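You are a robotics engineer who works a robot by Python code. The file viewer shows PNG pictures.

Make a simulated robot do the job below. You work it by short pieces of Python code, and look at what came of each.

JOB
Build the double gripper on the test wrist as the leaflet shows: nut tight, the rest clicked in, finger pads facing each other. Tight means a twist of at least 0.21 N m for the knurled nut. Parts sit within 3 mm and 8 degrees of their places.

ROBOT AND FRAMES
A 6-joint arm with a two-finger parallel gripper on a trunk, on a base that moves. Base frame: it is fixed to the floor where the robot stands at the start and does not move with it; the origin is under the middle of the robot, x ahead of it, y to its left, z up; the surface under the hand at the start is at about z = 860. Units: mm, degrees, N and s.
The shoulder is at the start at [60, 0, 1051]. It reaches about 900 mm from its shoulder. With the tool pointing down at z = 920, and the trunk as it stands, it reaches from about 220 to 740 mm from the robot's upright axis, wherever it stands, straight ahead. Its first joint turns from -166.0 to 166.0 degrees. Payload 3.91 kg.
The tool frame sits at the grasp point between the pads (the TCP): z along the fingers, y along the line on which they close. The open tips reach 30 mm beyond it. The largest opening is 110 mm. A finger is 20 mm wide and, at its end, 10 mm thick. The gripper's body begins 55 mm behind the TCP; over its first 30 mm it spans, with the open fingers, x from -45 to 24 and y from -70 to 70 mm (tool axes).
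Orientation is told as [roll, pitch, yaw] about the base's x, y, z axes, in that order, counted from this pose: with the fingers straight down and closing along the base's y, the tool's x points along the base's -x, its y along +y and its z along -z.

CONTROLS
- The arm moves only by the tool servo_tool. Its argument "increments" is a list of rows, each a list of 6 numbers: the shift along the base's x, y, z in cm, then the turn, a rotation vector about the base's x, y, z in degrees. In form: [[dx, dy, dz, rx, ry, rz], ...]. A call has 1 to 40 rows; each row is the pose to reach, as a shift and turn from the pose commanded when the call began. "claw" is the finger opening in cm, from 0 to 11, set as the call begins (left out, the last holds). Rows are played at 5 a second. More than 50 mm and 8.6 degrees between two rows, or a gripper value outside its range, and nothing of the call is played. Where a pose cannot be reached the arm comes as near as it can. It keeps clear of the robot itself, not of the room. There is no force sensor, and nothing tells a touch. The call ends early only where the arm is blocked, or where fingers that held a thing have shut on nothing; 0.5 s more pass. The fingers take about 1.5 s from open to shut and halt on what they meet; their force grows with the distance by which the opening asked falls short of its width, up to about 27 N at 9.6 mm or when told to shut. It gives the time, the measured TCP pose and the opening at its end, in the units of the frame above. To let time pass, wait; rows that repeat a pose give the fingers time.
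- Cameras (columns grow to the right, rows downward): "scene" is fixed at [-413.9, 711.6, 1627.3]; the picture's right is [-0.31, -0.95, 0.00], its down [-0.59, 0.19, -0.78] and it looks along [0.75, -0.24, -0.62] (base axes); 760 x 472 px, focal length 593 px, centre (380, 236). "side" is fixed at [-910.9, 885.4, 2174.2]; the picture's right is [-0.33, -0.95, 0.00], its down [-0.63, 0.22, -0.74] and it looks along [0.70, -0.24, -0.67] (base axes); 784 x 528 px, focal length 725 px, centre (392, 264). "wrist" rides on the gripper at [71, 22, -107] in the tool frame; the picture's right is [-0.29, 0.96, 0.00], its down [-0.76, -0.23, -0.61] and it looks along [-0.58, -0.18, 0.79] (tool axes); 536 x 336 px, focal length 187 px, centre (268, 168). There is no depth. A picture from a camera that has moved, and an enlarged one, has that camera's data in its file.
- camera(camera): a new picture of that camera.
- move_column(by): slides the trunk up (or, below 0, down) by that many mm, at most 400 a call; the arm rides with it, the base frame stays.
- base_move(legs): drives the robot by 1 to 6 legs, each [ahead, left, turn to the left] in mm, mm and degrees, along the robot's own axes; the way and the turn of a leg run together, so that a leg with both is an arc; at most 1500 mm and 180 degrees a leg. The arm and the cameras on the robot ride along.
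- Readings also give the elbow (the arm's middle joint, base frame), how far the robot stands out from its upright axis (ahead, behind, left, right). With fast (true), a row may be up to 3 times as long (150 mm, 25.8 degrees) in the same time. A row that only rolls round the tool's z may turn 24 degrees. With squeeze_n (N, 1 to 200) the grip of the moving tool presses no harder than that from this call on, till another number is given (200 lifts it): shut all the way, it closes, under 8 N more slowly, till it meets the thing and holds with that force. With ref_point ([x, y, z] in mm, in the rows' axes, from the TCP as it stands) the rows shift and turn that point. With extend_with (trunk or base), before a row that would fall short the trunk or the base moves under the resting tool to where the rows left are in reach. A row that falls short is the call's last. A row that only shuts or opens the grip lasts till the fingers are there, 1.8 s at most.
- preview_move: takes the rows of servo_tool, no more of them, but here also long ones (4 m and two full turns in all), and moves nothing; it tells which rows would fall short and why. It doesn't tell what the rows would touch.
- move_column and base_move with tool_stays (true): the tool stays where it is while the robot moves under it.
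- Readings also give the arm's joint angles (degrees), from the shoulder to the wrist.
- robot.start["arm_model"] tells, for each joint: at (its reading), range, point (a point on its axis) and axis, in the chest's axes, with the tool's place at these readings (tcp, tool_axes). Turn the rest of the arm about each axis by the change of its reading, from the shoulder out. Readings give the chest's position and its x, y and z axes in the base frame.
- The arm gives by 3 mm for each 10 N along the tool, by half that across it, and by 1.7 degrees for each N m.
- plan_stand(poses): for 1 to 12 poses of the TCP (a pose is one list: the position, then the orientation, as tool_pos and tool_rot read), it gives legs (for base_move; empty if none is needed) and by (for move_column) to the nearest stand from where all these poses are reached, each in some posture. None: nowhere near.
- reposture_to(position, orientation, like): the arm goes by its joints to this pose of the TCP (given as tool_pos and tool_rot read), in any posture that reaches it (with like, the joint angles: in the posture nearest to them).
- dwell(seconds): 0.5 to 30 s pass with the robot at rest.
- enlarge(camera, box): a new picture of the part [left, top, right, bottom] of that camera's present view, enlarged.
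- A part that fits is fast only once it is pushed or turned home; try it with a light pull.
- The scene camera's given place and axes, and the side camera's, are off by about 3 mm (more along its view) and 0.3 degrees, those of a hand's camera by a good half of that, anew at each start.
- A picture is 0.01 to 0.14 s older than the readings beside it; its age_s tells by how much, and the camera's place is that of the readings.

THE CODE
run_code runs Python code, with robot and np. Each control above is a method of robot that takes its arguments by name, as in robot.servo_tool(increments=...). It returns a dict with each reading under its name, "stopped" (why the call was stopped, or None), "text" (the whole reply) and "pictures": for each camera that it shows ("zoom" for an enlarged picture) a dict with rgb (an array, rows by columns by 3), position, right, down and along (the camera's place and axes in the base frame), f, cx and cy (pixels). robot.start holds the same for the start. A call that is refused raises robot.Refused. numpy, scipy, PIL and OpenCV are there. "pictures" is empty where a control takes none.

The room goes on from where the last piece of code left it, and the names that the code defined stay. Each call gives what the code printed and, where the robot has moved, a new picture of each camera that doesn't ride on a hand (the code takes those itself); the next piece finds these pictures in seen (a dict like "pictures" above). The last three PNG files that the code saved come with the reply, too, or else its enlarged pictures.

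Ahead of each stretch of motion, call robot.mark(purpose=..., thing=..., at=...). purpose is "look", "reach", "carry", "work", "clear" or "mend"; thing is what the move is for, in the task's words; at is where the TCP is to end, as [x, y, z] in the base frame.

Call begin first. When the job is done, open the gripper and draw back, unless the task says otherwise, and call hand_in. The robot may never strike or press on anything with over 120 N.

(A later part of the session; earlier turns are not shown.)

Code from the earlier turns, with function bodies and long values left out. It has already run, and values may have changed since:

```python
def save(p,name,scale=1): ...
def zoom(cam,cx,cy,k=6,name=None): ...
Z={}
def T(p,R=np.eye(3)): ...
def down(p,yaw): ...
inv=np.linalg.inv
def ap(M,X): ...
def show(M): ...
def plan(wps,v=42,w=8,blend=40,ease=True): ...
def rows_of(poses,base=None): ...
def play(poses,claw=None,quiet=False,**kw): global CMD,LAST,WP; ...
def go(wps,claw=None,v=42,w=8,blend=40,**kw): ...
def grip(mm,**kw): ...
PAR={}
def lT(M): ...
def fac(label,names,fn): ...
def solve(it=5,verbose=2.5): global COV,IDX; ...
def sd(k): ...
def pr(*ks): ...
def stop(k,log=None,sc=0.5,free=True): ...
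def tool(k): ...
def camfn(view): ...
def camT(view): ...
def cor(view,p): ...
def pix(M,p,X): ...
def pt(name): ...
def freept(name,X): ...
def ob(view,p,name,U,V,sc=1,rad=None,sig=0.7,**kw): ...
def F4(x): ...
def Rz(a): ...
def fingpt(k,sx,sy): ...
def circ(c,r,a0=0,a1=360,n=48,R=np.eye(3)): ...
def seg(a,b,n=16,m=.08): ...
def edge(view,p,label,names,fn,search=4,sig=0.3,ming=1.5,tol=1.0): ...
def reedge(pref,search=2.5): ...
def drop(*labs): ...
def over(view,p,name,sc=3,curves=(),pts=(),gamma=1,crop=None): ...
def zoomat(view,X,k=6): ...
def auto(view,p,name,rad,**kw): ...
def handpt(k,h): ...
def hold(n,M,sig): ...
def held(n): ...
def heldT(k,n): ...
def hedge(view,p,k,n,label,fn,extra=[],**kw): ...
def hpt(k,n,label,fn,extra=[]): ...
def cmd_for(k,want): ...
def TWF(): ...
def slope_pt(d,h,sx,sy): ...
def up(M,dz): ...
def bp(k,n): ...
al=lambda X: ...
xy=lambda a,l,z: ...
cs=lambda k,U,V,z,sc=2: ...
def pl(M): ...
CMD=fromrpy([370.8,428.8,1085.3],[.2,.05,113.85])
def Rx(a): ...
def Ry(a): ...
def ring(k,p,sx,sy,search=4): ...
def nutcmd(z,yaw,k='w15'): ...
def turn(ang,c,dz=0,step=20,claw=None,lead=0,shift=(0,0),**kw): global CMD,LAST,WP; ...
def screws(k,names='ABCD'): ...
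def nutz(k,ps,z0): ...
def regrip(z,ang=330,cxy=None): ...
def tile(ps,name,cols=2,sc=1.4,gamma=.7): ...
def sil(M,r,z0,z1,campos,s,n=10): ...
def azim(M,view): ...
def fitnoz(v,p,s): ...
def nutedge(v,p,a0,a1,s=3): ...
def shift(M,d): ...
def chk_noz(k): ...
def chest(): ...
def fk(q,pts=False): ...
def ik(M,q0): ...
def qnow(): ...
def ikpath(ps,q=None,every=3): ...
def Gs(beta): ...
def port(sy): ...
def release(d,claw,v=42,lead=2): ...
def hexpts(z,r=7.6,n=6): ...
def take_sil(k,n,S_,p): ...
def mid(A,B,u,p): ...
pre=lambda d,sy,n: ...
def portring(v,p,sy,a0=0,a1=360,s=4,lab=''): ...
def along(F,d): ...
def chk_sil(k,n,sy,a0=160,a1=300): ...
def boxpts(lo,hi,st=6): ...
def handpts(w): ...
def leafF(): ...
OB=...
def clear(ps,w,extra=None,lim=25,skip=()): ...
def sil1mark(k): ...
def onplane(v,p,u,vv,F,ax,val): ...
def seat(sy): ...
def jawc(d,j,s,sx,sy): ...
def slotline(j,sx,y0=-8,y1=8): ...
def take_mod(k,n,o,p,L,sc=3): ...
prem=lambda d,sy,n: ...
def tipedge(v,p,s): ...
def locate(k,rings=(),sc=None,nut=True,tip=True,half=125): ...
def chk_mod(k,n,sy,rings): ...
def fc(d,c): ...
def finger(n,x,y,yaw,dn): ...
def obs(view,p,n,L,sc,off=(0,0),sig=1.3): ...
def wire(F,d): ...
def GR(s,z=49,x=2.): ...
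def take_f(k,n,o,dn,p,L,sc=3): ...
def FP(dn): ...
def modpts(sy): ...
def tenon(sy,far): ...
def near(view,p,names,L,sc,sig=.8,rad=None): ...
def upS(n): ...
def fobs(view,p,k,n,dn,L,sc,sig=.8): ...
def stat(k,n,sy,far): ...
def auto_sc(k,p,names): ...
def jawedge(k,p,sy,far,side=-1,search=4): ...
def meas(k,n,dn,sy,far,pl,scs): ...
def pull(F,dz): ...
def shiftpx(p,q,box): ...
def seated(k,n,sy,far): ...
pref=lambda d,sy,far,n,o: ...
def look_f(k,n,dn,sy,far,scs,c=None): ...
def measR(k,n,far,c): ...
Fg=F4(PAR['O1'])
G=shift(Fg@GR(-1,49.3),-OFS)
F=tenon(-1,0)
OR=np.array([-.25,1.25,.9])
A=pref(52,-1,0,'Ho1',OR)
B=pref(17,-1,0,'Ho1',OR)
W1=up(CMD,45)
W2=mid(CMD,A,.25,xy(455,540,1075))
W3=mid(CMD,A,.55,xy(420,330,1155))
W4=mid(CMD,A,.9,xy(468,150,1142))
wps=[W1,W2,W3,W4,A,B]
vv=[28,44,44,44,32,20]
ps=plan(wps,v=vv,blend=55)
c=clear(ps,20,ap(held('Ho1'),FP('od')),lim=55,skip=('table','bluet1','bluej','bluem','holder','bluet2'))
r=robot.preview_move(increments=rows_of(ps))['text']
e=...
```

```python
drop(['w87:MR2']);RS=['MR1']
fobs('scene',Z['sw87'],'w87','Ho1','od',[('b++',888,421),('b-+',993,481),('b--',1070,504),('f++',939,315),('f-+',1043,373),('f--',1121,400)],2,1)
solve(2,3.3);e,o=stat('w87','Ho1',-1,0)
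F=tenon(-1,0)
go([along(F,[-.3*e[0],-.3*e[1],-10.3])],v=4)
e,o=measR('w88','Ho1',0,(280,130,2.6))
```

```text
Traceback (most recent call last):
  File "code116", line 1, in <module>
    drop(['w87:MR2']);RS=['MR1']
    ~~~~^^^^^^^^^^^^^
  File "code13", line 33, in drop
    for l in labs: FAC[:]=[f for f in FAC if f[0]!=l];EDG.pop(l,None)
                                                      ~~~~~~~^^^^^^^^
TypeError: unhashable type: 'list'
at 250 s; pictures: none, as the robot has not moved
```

```python
drop('w87:MR2');RS=['MR1']
fobs('scene',Z['sw87'],'w87','Ho1','od',[('b++',888,421),('b-+',993,481),('b--',1070,504),('f++',939,315),('f-+',1043,373),('f--',1121,400)],2,1)
solve(2,3.3);e,o=stat('w87','Ho1',-1,0)
F=tenon(-1,0)
if np.abs(e[:2]).max()<1.5:
    go([along(F,[-.3*e[0],-.3*e[1],-10.3])],v=4)
    e,o=measR('w88','Ho1',0,(280,130,2.6))
```

```text
chi2 1447.6 m-n 5857 []
in tenon [ 1.01 -0.49 16.49 -0.11  0.24 -0.11] off [0.71 0.78 0.61] typ [-0.2   1.47  0.32]
t 251.8 cmd [ 392.87  323.23 1065.29] [35.06  0.12 24.05] | cam [ 391.9   322.41 1065.83] [35.02  0.27 24.12] | read [392.7, 323.5, 1066.1] [35.0, 0.3, 24.0] w 19.3 J [48.3, 39.1, 0.0, 66.2, 22.7, 101.5, -49.0]
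chi2 1450.2 m-n 5869 []
B [-1.7  1.2]; C [-2.2  0.9]; D [-2.1  0.7]; chi2 1452.1 m-n 5875 []
MR1 [-0.1  0.1]; chi2 1452.2 m-n 5877 []
in tenon [-0.62 -0.3   6.25 -0.08  0.2  -0.1 ] off [-0.61  0.82  0.66] typ [-0.2   1.47  0.32]
at 252 s; pictures: scene, side, b.png, c.png
```

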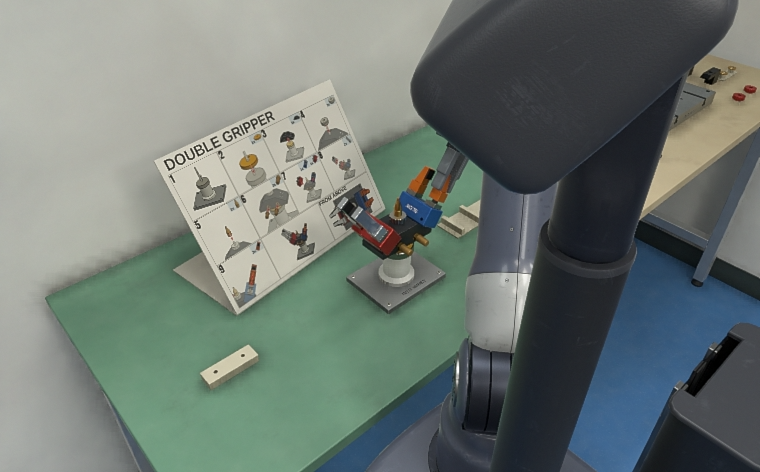

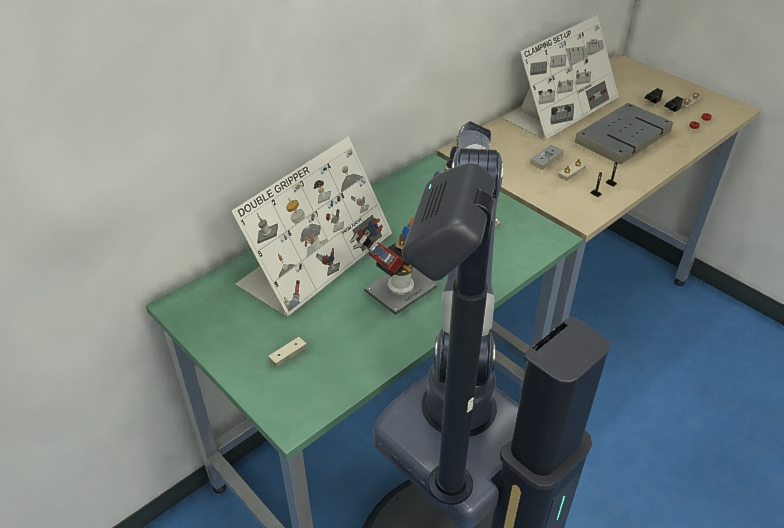

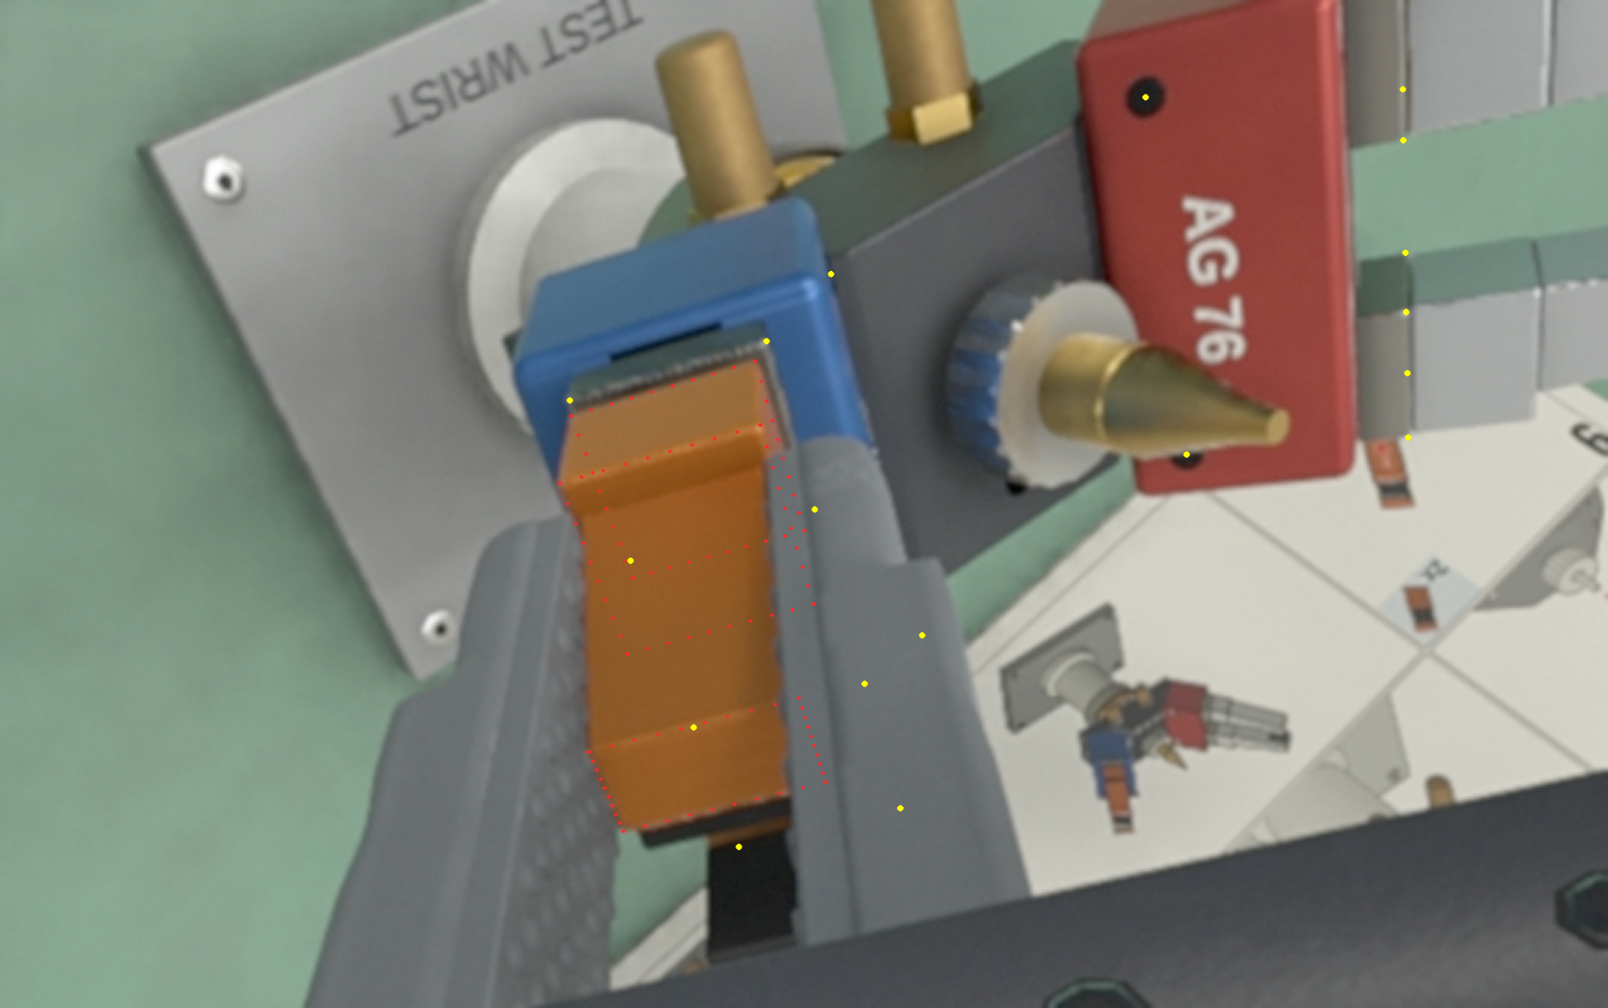

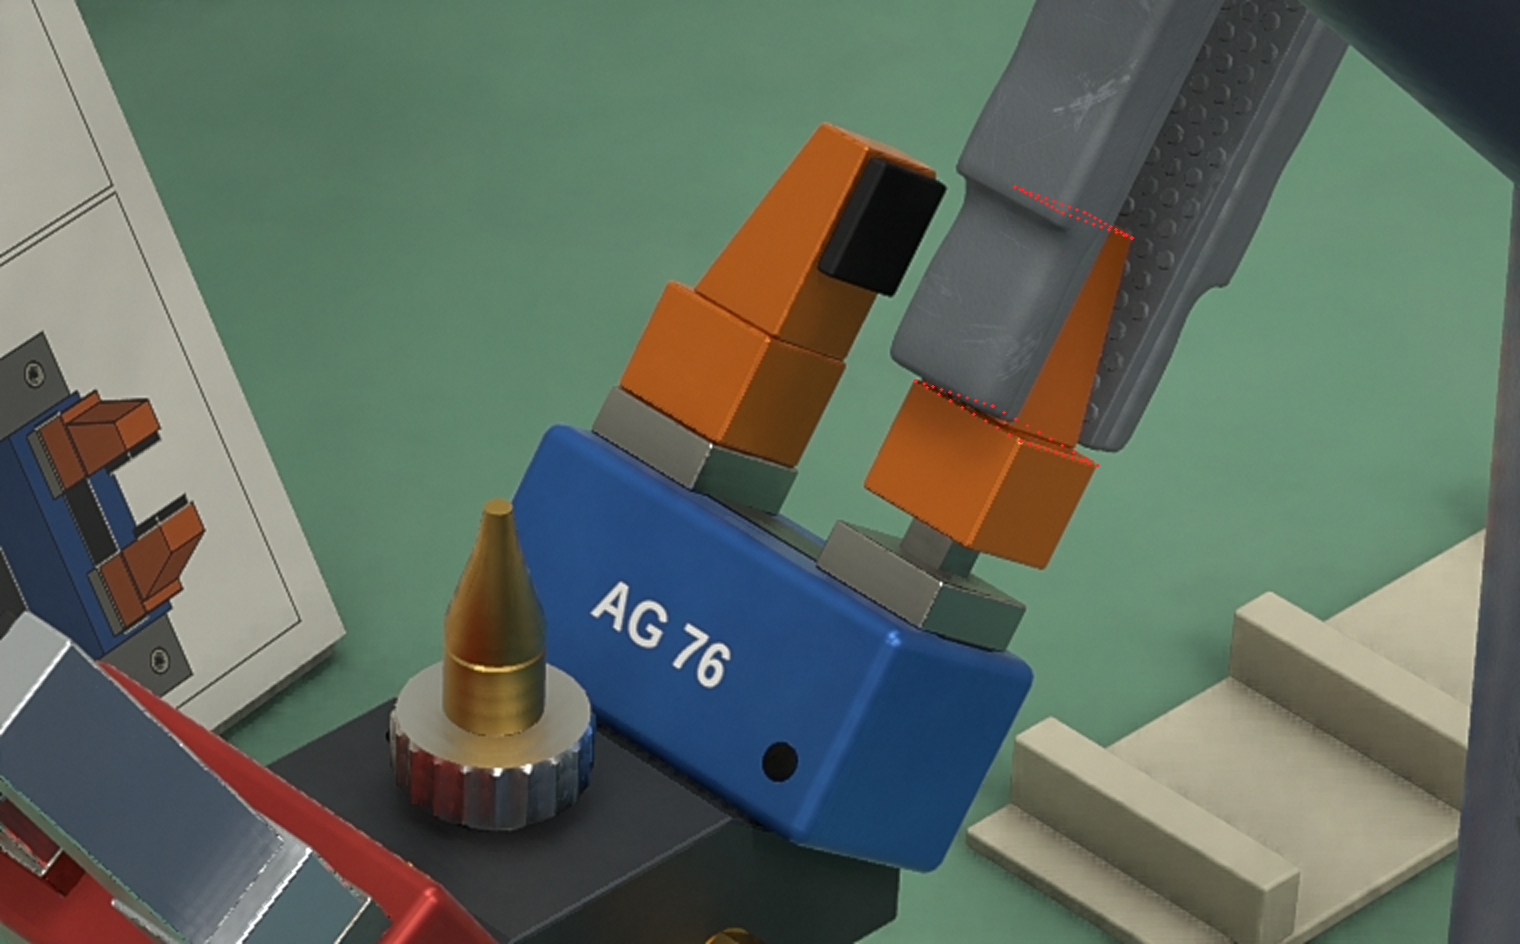

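```python
tg=along(F,[-.8*e[0],-.6*e[1],-(e[2]-.5+6.4)])
robot.mark(purpose='work',thing='orange finger',at=list(tg[:3,3]))
go([tg],v=4)
e,o=measR('w89','Ho1',0,(280,130,2.6))
```

```text
t 253.0 cmd [ 390.43  329.92 1055.43] [35.06  0.12 24.05] | cam [ 391.73  324.74 1061.31] [35.07  0.24 24.03] | read [391.8, 327.4, 1061.9] [34.9, 0.2, 24.2] w 19.3 J [47.9, 38.9, 0.0, 67.3, 22.8, 100.4, -49.1]
chi2 1468.1 m-n 5889 []
B [-0.9  1.1]; C [-1.3  2.3]; D [-0.7  1.4]; chi2 1471.1 m-n 5895 []
MR1 [-0.3  0.5]; chi2 1472.0 m-n 5897 []
in tenon [-0.09 -0.38  0.62 -0.11  0.15 -0.07] off [-0.57  0.55  7.18] typ [-0.2   1.47  0.32]
at 253 s; pictures: scene, side, b.png, c.png
```

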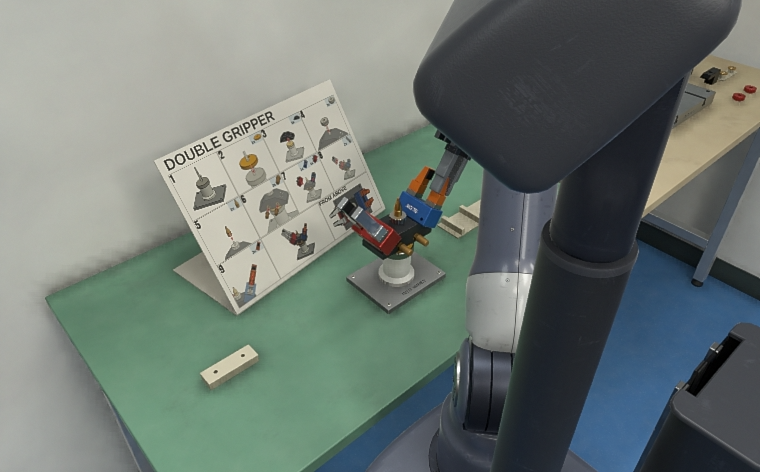

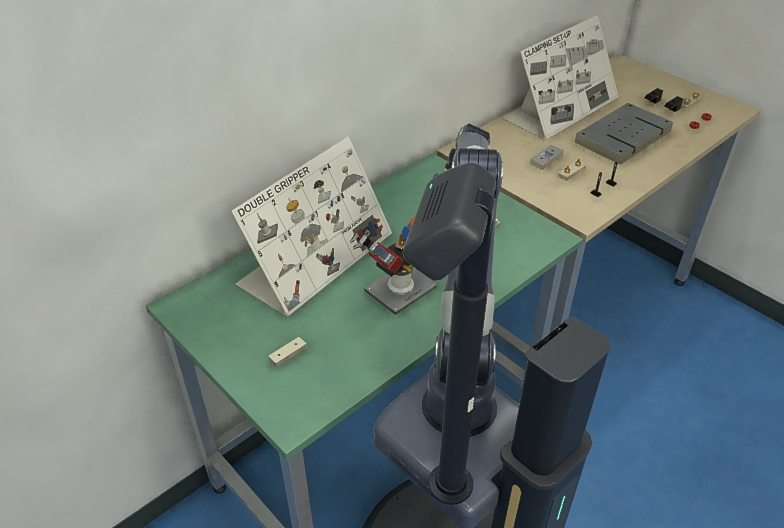

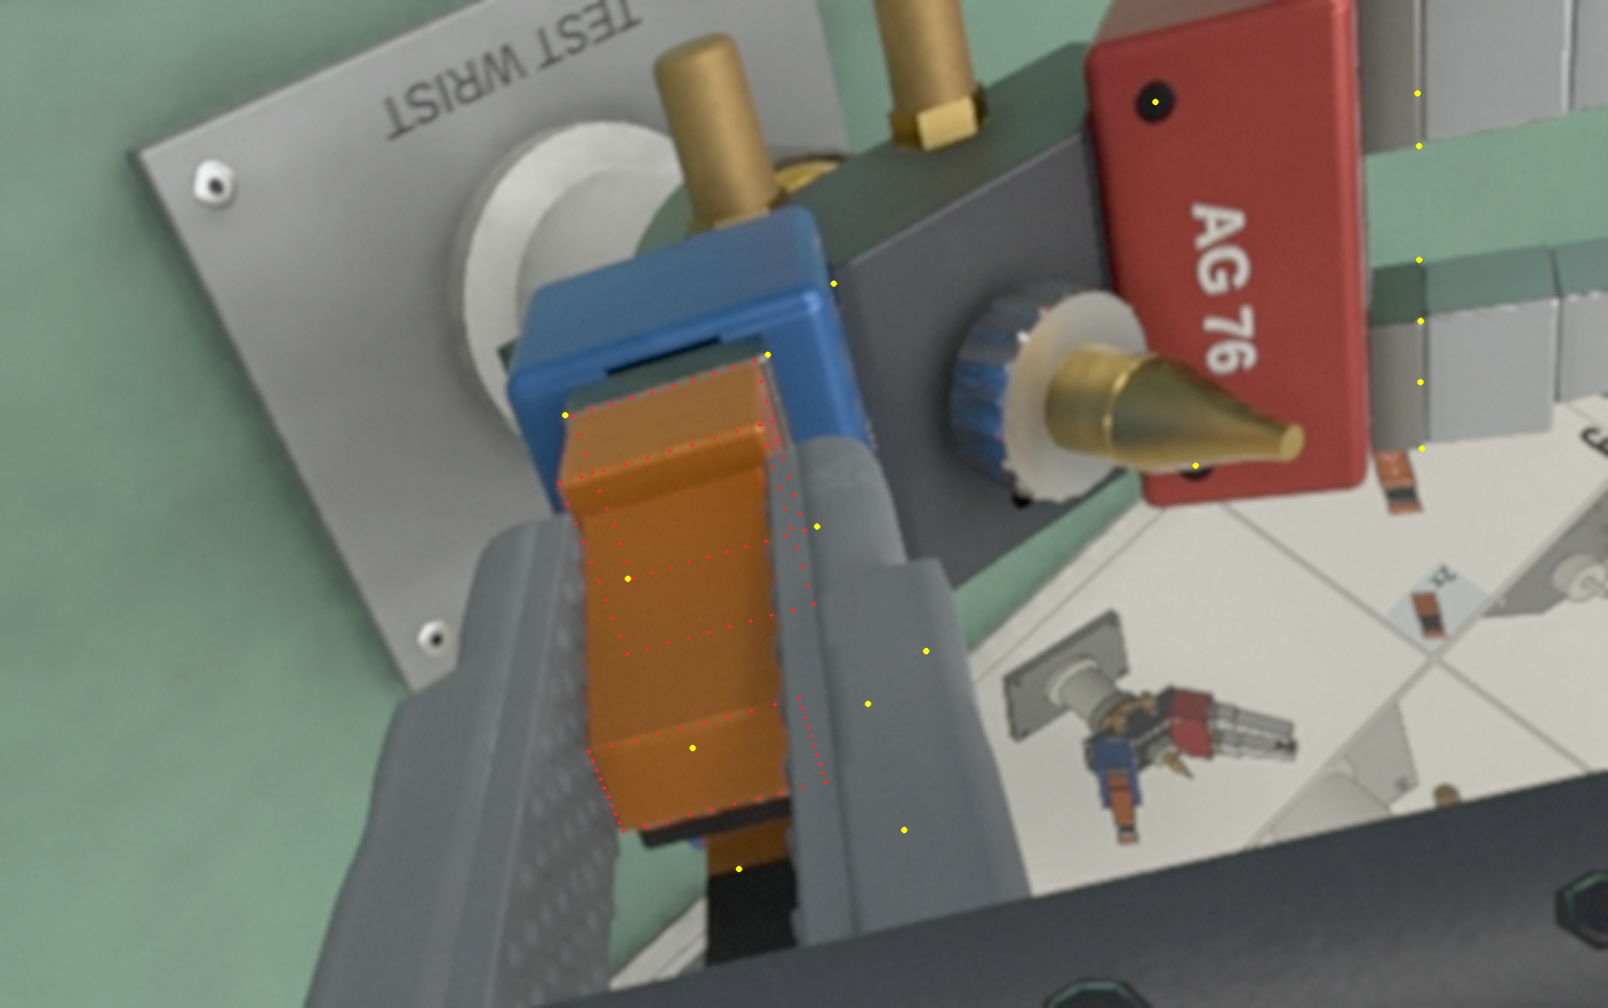

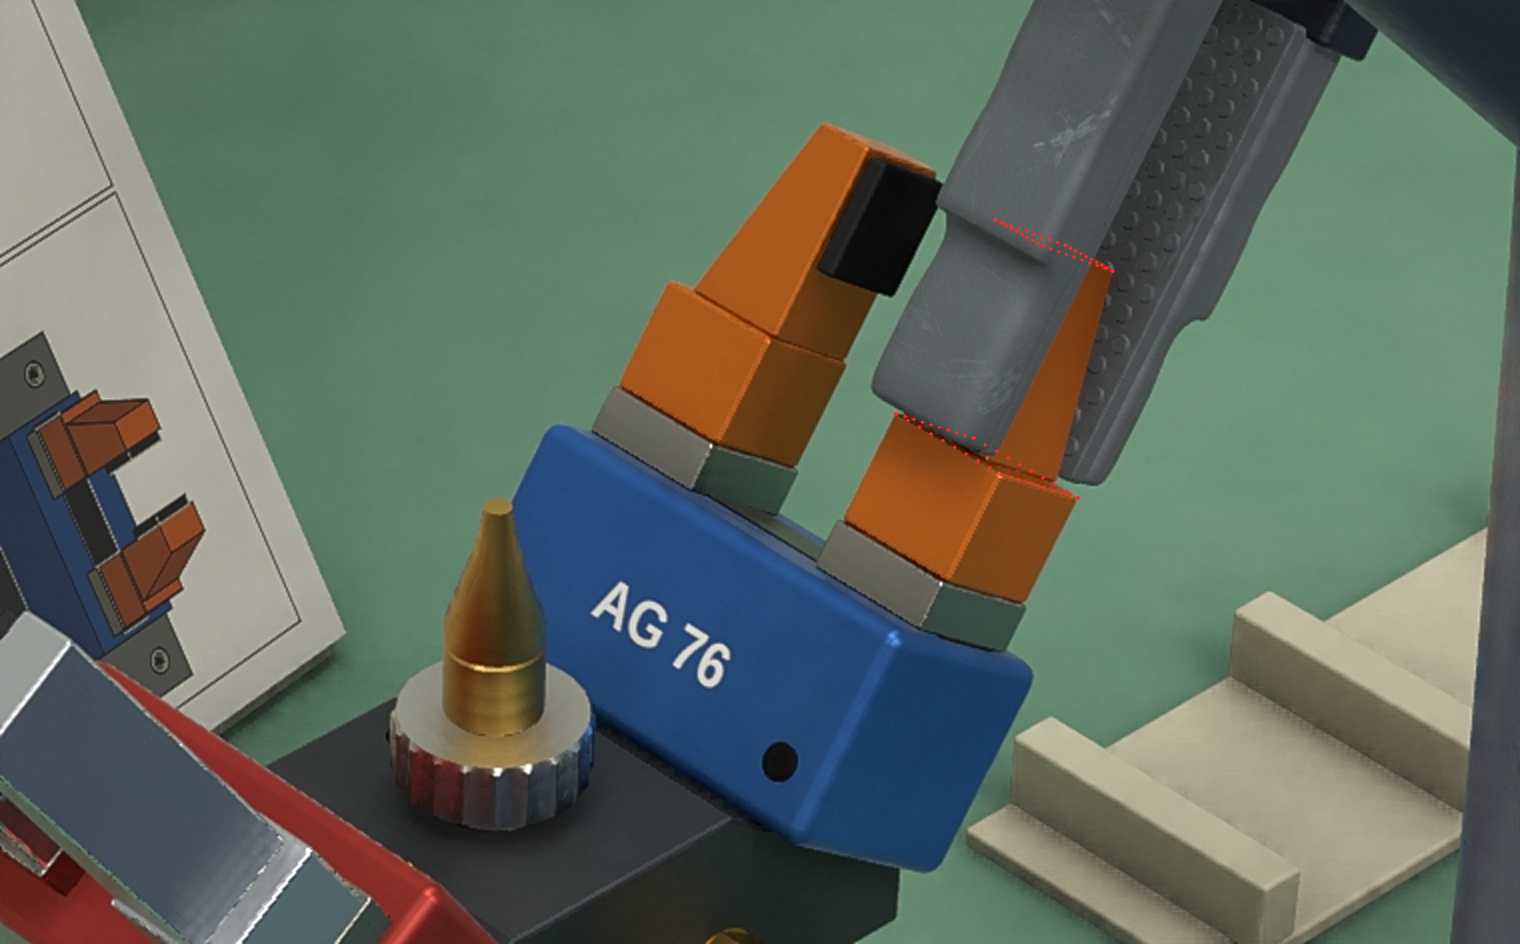

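```python
dz=o[2]-0.65+1.35
robot.mark(purpose='work',thing='orange finger',at=list(along(F,[0,0,dz])[:3,3]))
pull(F,dz)
e,o=measR('w90','Ho1',0,(280,130,2.6))
print('finger in scene',shiftpx(Z['sw89'],Z['sw90'],(430,205,545,262)),'module in wrist',shiftpx(Z['w89'],Z['w90'],(160,60,290,118)))
```

```text
t 254.3 cmd [ 392.27  325.8  1061.89] [35.06  0.12 24.05] | cam [ 391.08  326.38 1061.46] [34.87  0.24 24.1 ] | read [391.9, 327.5, 1062.0] [35.0, 0.4, 24.2] w 19.3 J [48.0, 39.0, 0.0, 67.1, 22.8, 100.6, -49.0]
chi2 1478.1 m-n 5909 []
B [1.  0.6]; C [1.5 1.1]; D [1.3 0.4]; chi2 1479.1 m-n 5915 []
MR1 [0.1 0.1]; chi2 1479.1 m-n 5917 []
in tenon [-0.09 -0.1   0.55 -0.2   0.26 -0.12] off [-0.56  0.83 -0.78] typ [-0.2   1.47  0.32]
finger in scene [-0.24 -0.38] module in wrist [0.16 0.15]
at 254 s; pictures: scene, side, b.png, c.png
```

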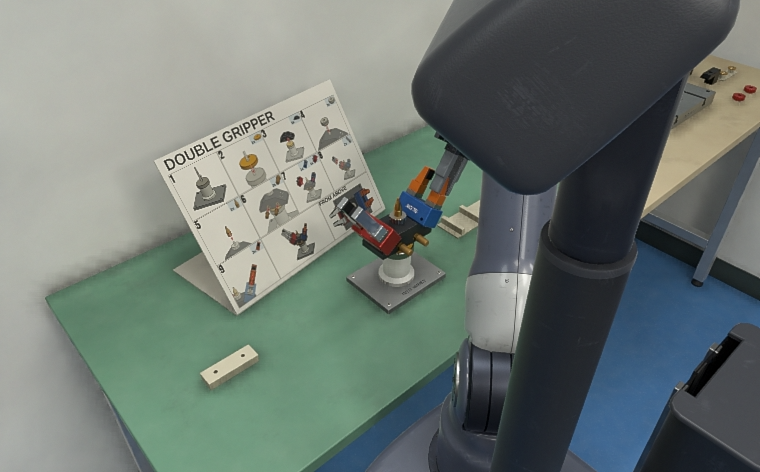

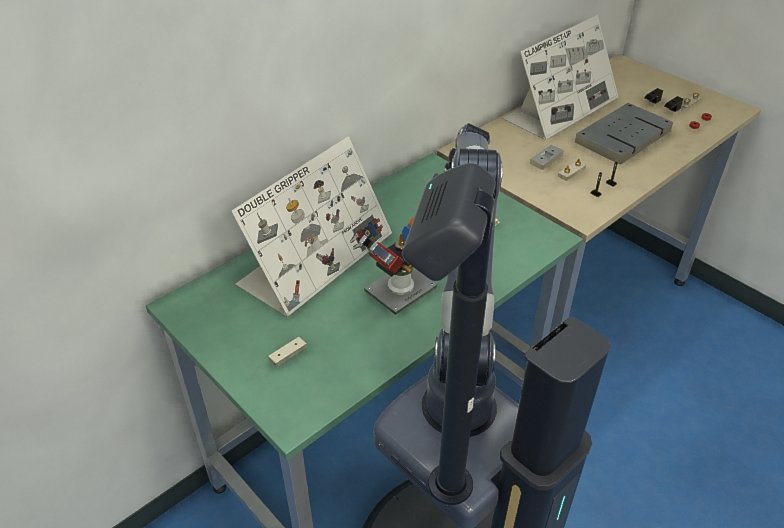

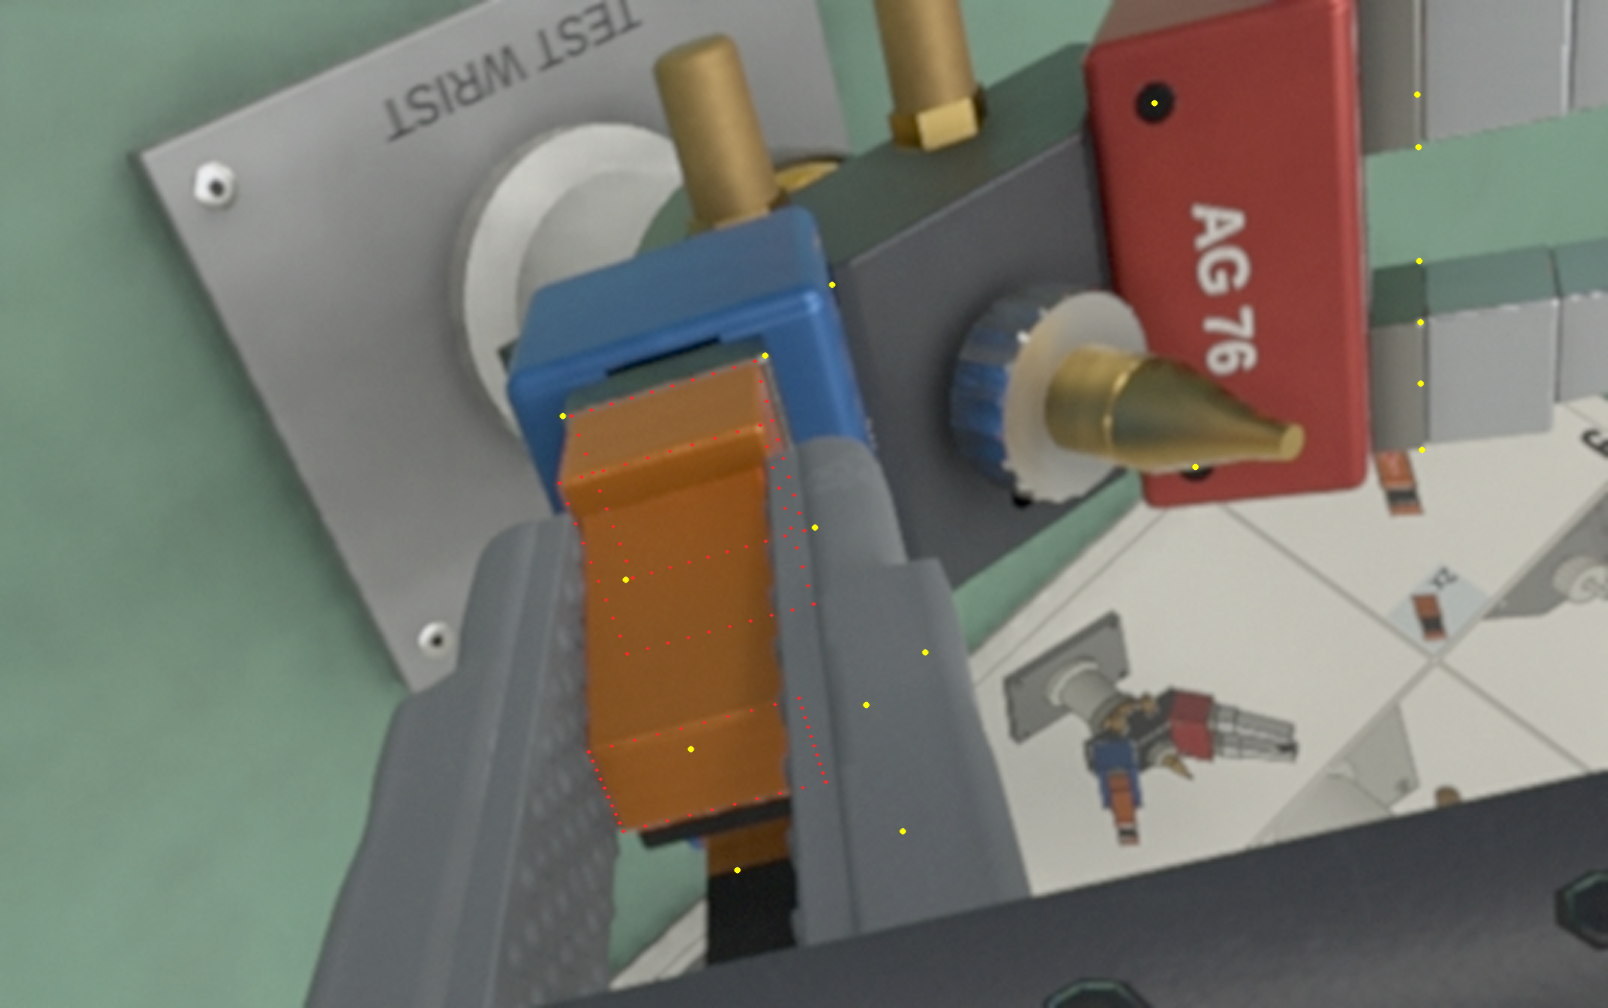

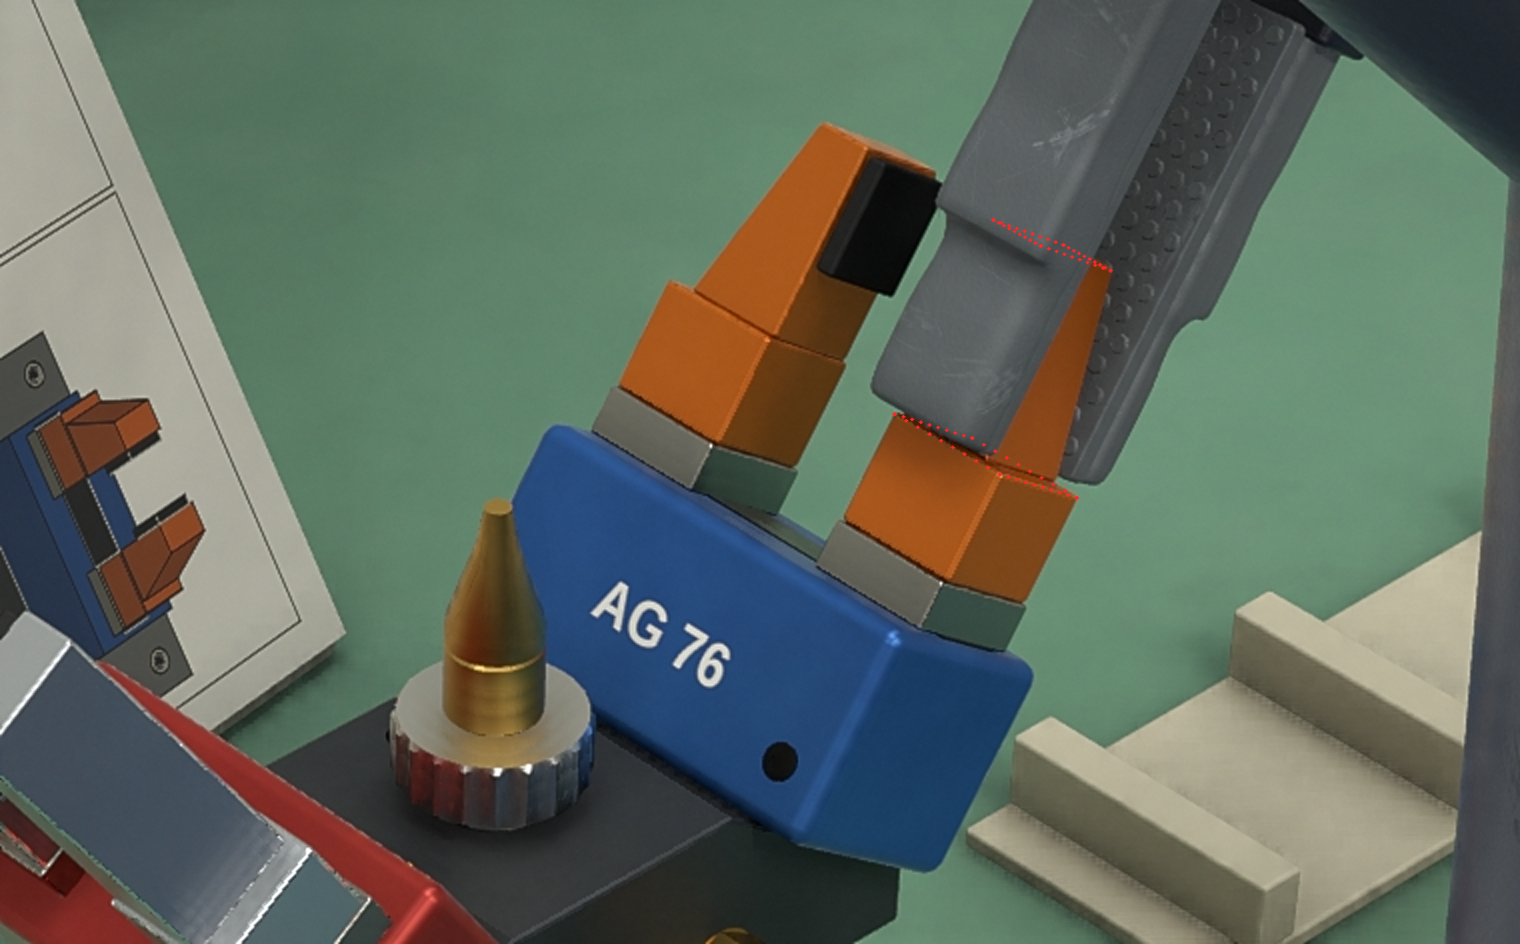

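```python
OB['fb0']=(tenon(-1,0),[-10.6,-10.6,0],[13.5,10.6,50])
W1=shift(CMD,-CMD[:3,2]*75)
E=mid(CMD,down([0,0,0],24),.25,xy(440,95,1200))
ps=plan([W1,E],v=40,blend=30)
clear(ps,60,lim=40);ikpath(ps,every=2);r=robot.preview_move(increments=rows_of(ps))['text'];print(r)
if 'every row' in r:
    robot.mark(purpose='clear',thing='double gripper',at=list(E[:3,3]))
    play([CMD]*2+ps,claw=70)
    stop('w91',sc=4);solve(2,9);screws('w91','BCD');solve(2,9)
    p=zoomat('w91',[373,422,1020],2.6)
    over('w91',p,'a.png',3,curves=sum([wire(tenon(sy,f)@T([0,0,.5]),PAR['gd' if sy>0 else 'od'])[8:] for sy in(1,-1) for f in(0,1)],[]),gamma=.7)
    q=zoom('scene',420,195,6);print('orange',shiftpx(Z['sw89'],q,(420,240,530,300)),shiftpx(Z['sw84'],q,(305,60,440,215)))
    q=zoom('scene',370,218,6);print('grey',shiftpx(Z['sw77'],q,(180,105,300,220)),shiftpx(Z['sw77'],q,(265,165,480,370)))
    save(zoom('scene',398,232,3.1),'b.png',2)
    save(zoom('scene',272,196,1.95),'c.png',2)
```

```text
clearance {'bluem': (35.0, 0), 'bluej': (31.4, 0), 'bluet2': (29.4, 0), 'fb1': (29.3, 0), 'fb0': (18.8, 0)} rows 6
0 [ 491.  129. 1075.] [ 49.  40.  64.  23. 103. -49.] 0.0 wrist [ 491.   11. 1242.]
2 [ 482.   96. 1135.] [ 52.  40.  52.  22. 114. -47.] 0.0 wrist [ 483.  -18. 1305.]
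4 [ 447.   95. 1189.] [ 53.  33.  52.  18. 116. -48.] 0.0 wrist [ 448.    0. 1371.]
5 [ 440.   95. 1200.] [ 54.  31.  52.  17. 117. -48.] 0.0 wrist [ 440.    4. 1384.]
max joint step 6.2
would fall short: row 5, 6 (row 5: joint 5 at its end (1 is at the shoulder); short by 10.0 mm and 1.0 degrees; the last pose is in reach with the trunk moved by 50.0 mm; with extend_with the robot looks for a place from which the rows are in reach)
at 254 s; pictures: scene, side
```

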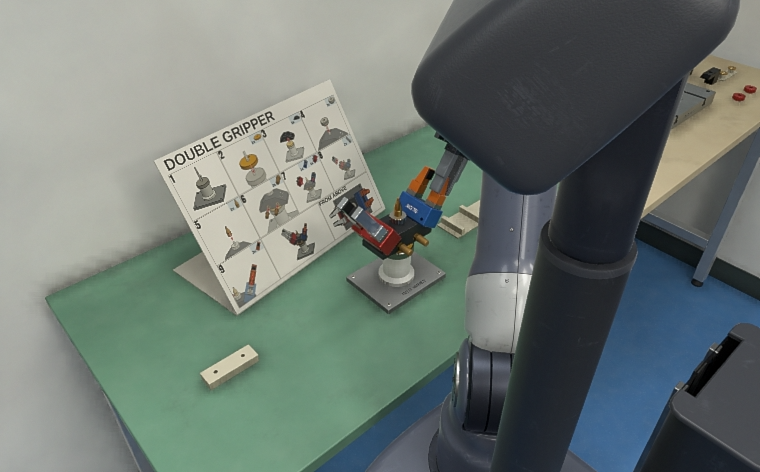

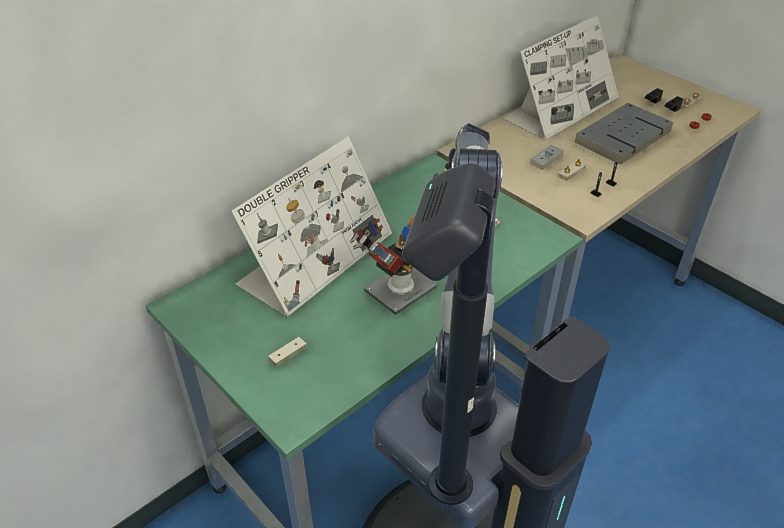

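```python
W1=shift(CMD,-CMD[:3,2]*58)
E=mid(CMD,down([0,0,0],24),.5,xy(405,110,1185))
ps=plan([W1,E],v=[28,38],blend=20)
clear(ps,50,lim=40);ikpath(ps,every=1);r=robot.preview_move(increments=rows_of(ps))['text'];print(r)
if 'every row' in r:
    robot.mark(purpose='clear',thing='double gripper',at=list(E[:3,3]))
    play([CMD]*2+ps,claw=70)
    stop('w91',sc=4);solve(2,9);screws('w91','BCD');solve(2,9)
    p=zoomat('w91',[373,422,1020],2.6)
    over('w91',p,'a.png',3,curves=sum([wire(tenon(sy,f)@T([0,0,.5]),PAR['gd' if sy>0 else 'od'])[8:] for sy in(1,-1) for f in(0,1)],[]),gamma=.7)
    save(zoom('scene',398,232,3.1),'b.png',2)
    save(zoom('scene',272,196,1.95),'c.png',2)
    q=zoom('scene',420,195,6);print('orange',shiftpx(Z['sw89'],q,(420,240,530,300)),shiftpx(Z['sw84'],q,(305,60,440,200)))
    q=zoom('scene',370,218,6);print('grey',shiftpx(Z['sw77'],q,(180,105,300,220)),shiftpx(Z['sw77'],q,(265,165,480,370)))
```

```text
clearance {'bluem': (32.5, 0), 'bluej': (27.5, 0), 'bluet1': (39.8, 0), 'bluet2': (24.3, 0), 'fb1': (26.4, 1), 'fb0': (13.8, 0)} rows 7
0 [ 491.  132. 1071.] [ 49.  39.  65.  23. 102. -49.] 0.0 wrist [ 491.   14. 1238.]
1 [ 491.  120. 1088.] [ 50.  40.  61.  23. 106. -48.] 0.0 wrist [ 491.    2. 1256.]
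2 [ 485.  107. 1112.] [ 51.  40.  57.  22. 110. -48.] 0.0 wrist [ 486.   -9. 1281.]
3 [ 460.  107. 1137.] [ 52.  34.  60.  18. 108. -49.] 0.0 wrist [ 460.    8. 1317.]
4 [ 432.  108. 1161.] [ 53.  28.  63.  14. 107. -50.] 0.0 wrist [ 433.   28. 1349.]
5 [ 414.  109. 1177.] [ 54.  24.  65.  12. 106. -51.] 0.0 wrist [ 414.   41. 1370.]
6 [ 405.  110. 1185.] [ 54.  22.  66.  11. 106. -52.] 0.0 wrist [ 405.   48. 1380.]
max joint step 6.0
every row is in reach
t 257.2 cmd [ 325.24  265.22 1185.  ] [17.53  0.06 24.02] | cam [ 324.89  265.18 1187.21] [17.54  0.04 24.08] | read [324.1, 266.0, 1187.5] [17.4, 0.1, 24.1] w 70.6 J [53.9, 21.9, 0.0, 65.9, 10.6, 106.3, -52.1]
chi2 1482.5 m-n 5929 []
B [-0.3 -1.1]; C [-0.8 -0.3]; D [-0.5 -0.2]; chi2 1484.3 m-n 5935 []
orange [ 0.09 -0.13] [0.1  0.19]
grey [-0.01 -0.05] [-0.06 -0.09]
at 257 s; pictures: scene, side, a.png, b.png, c.png
```

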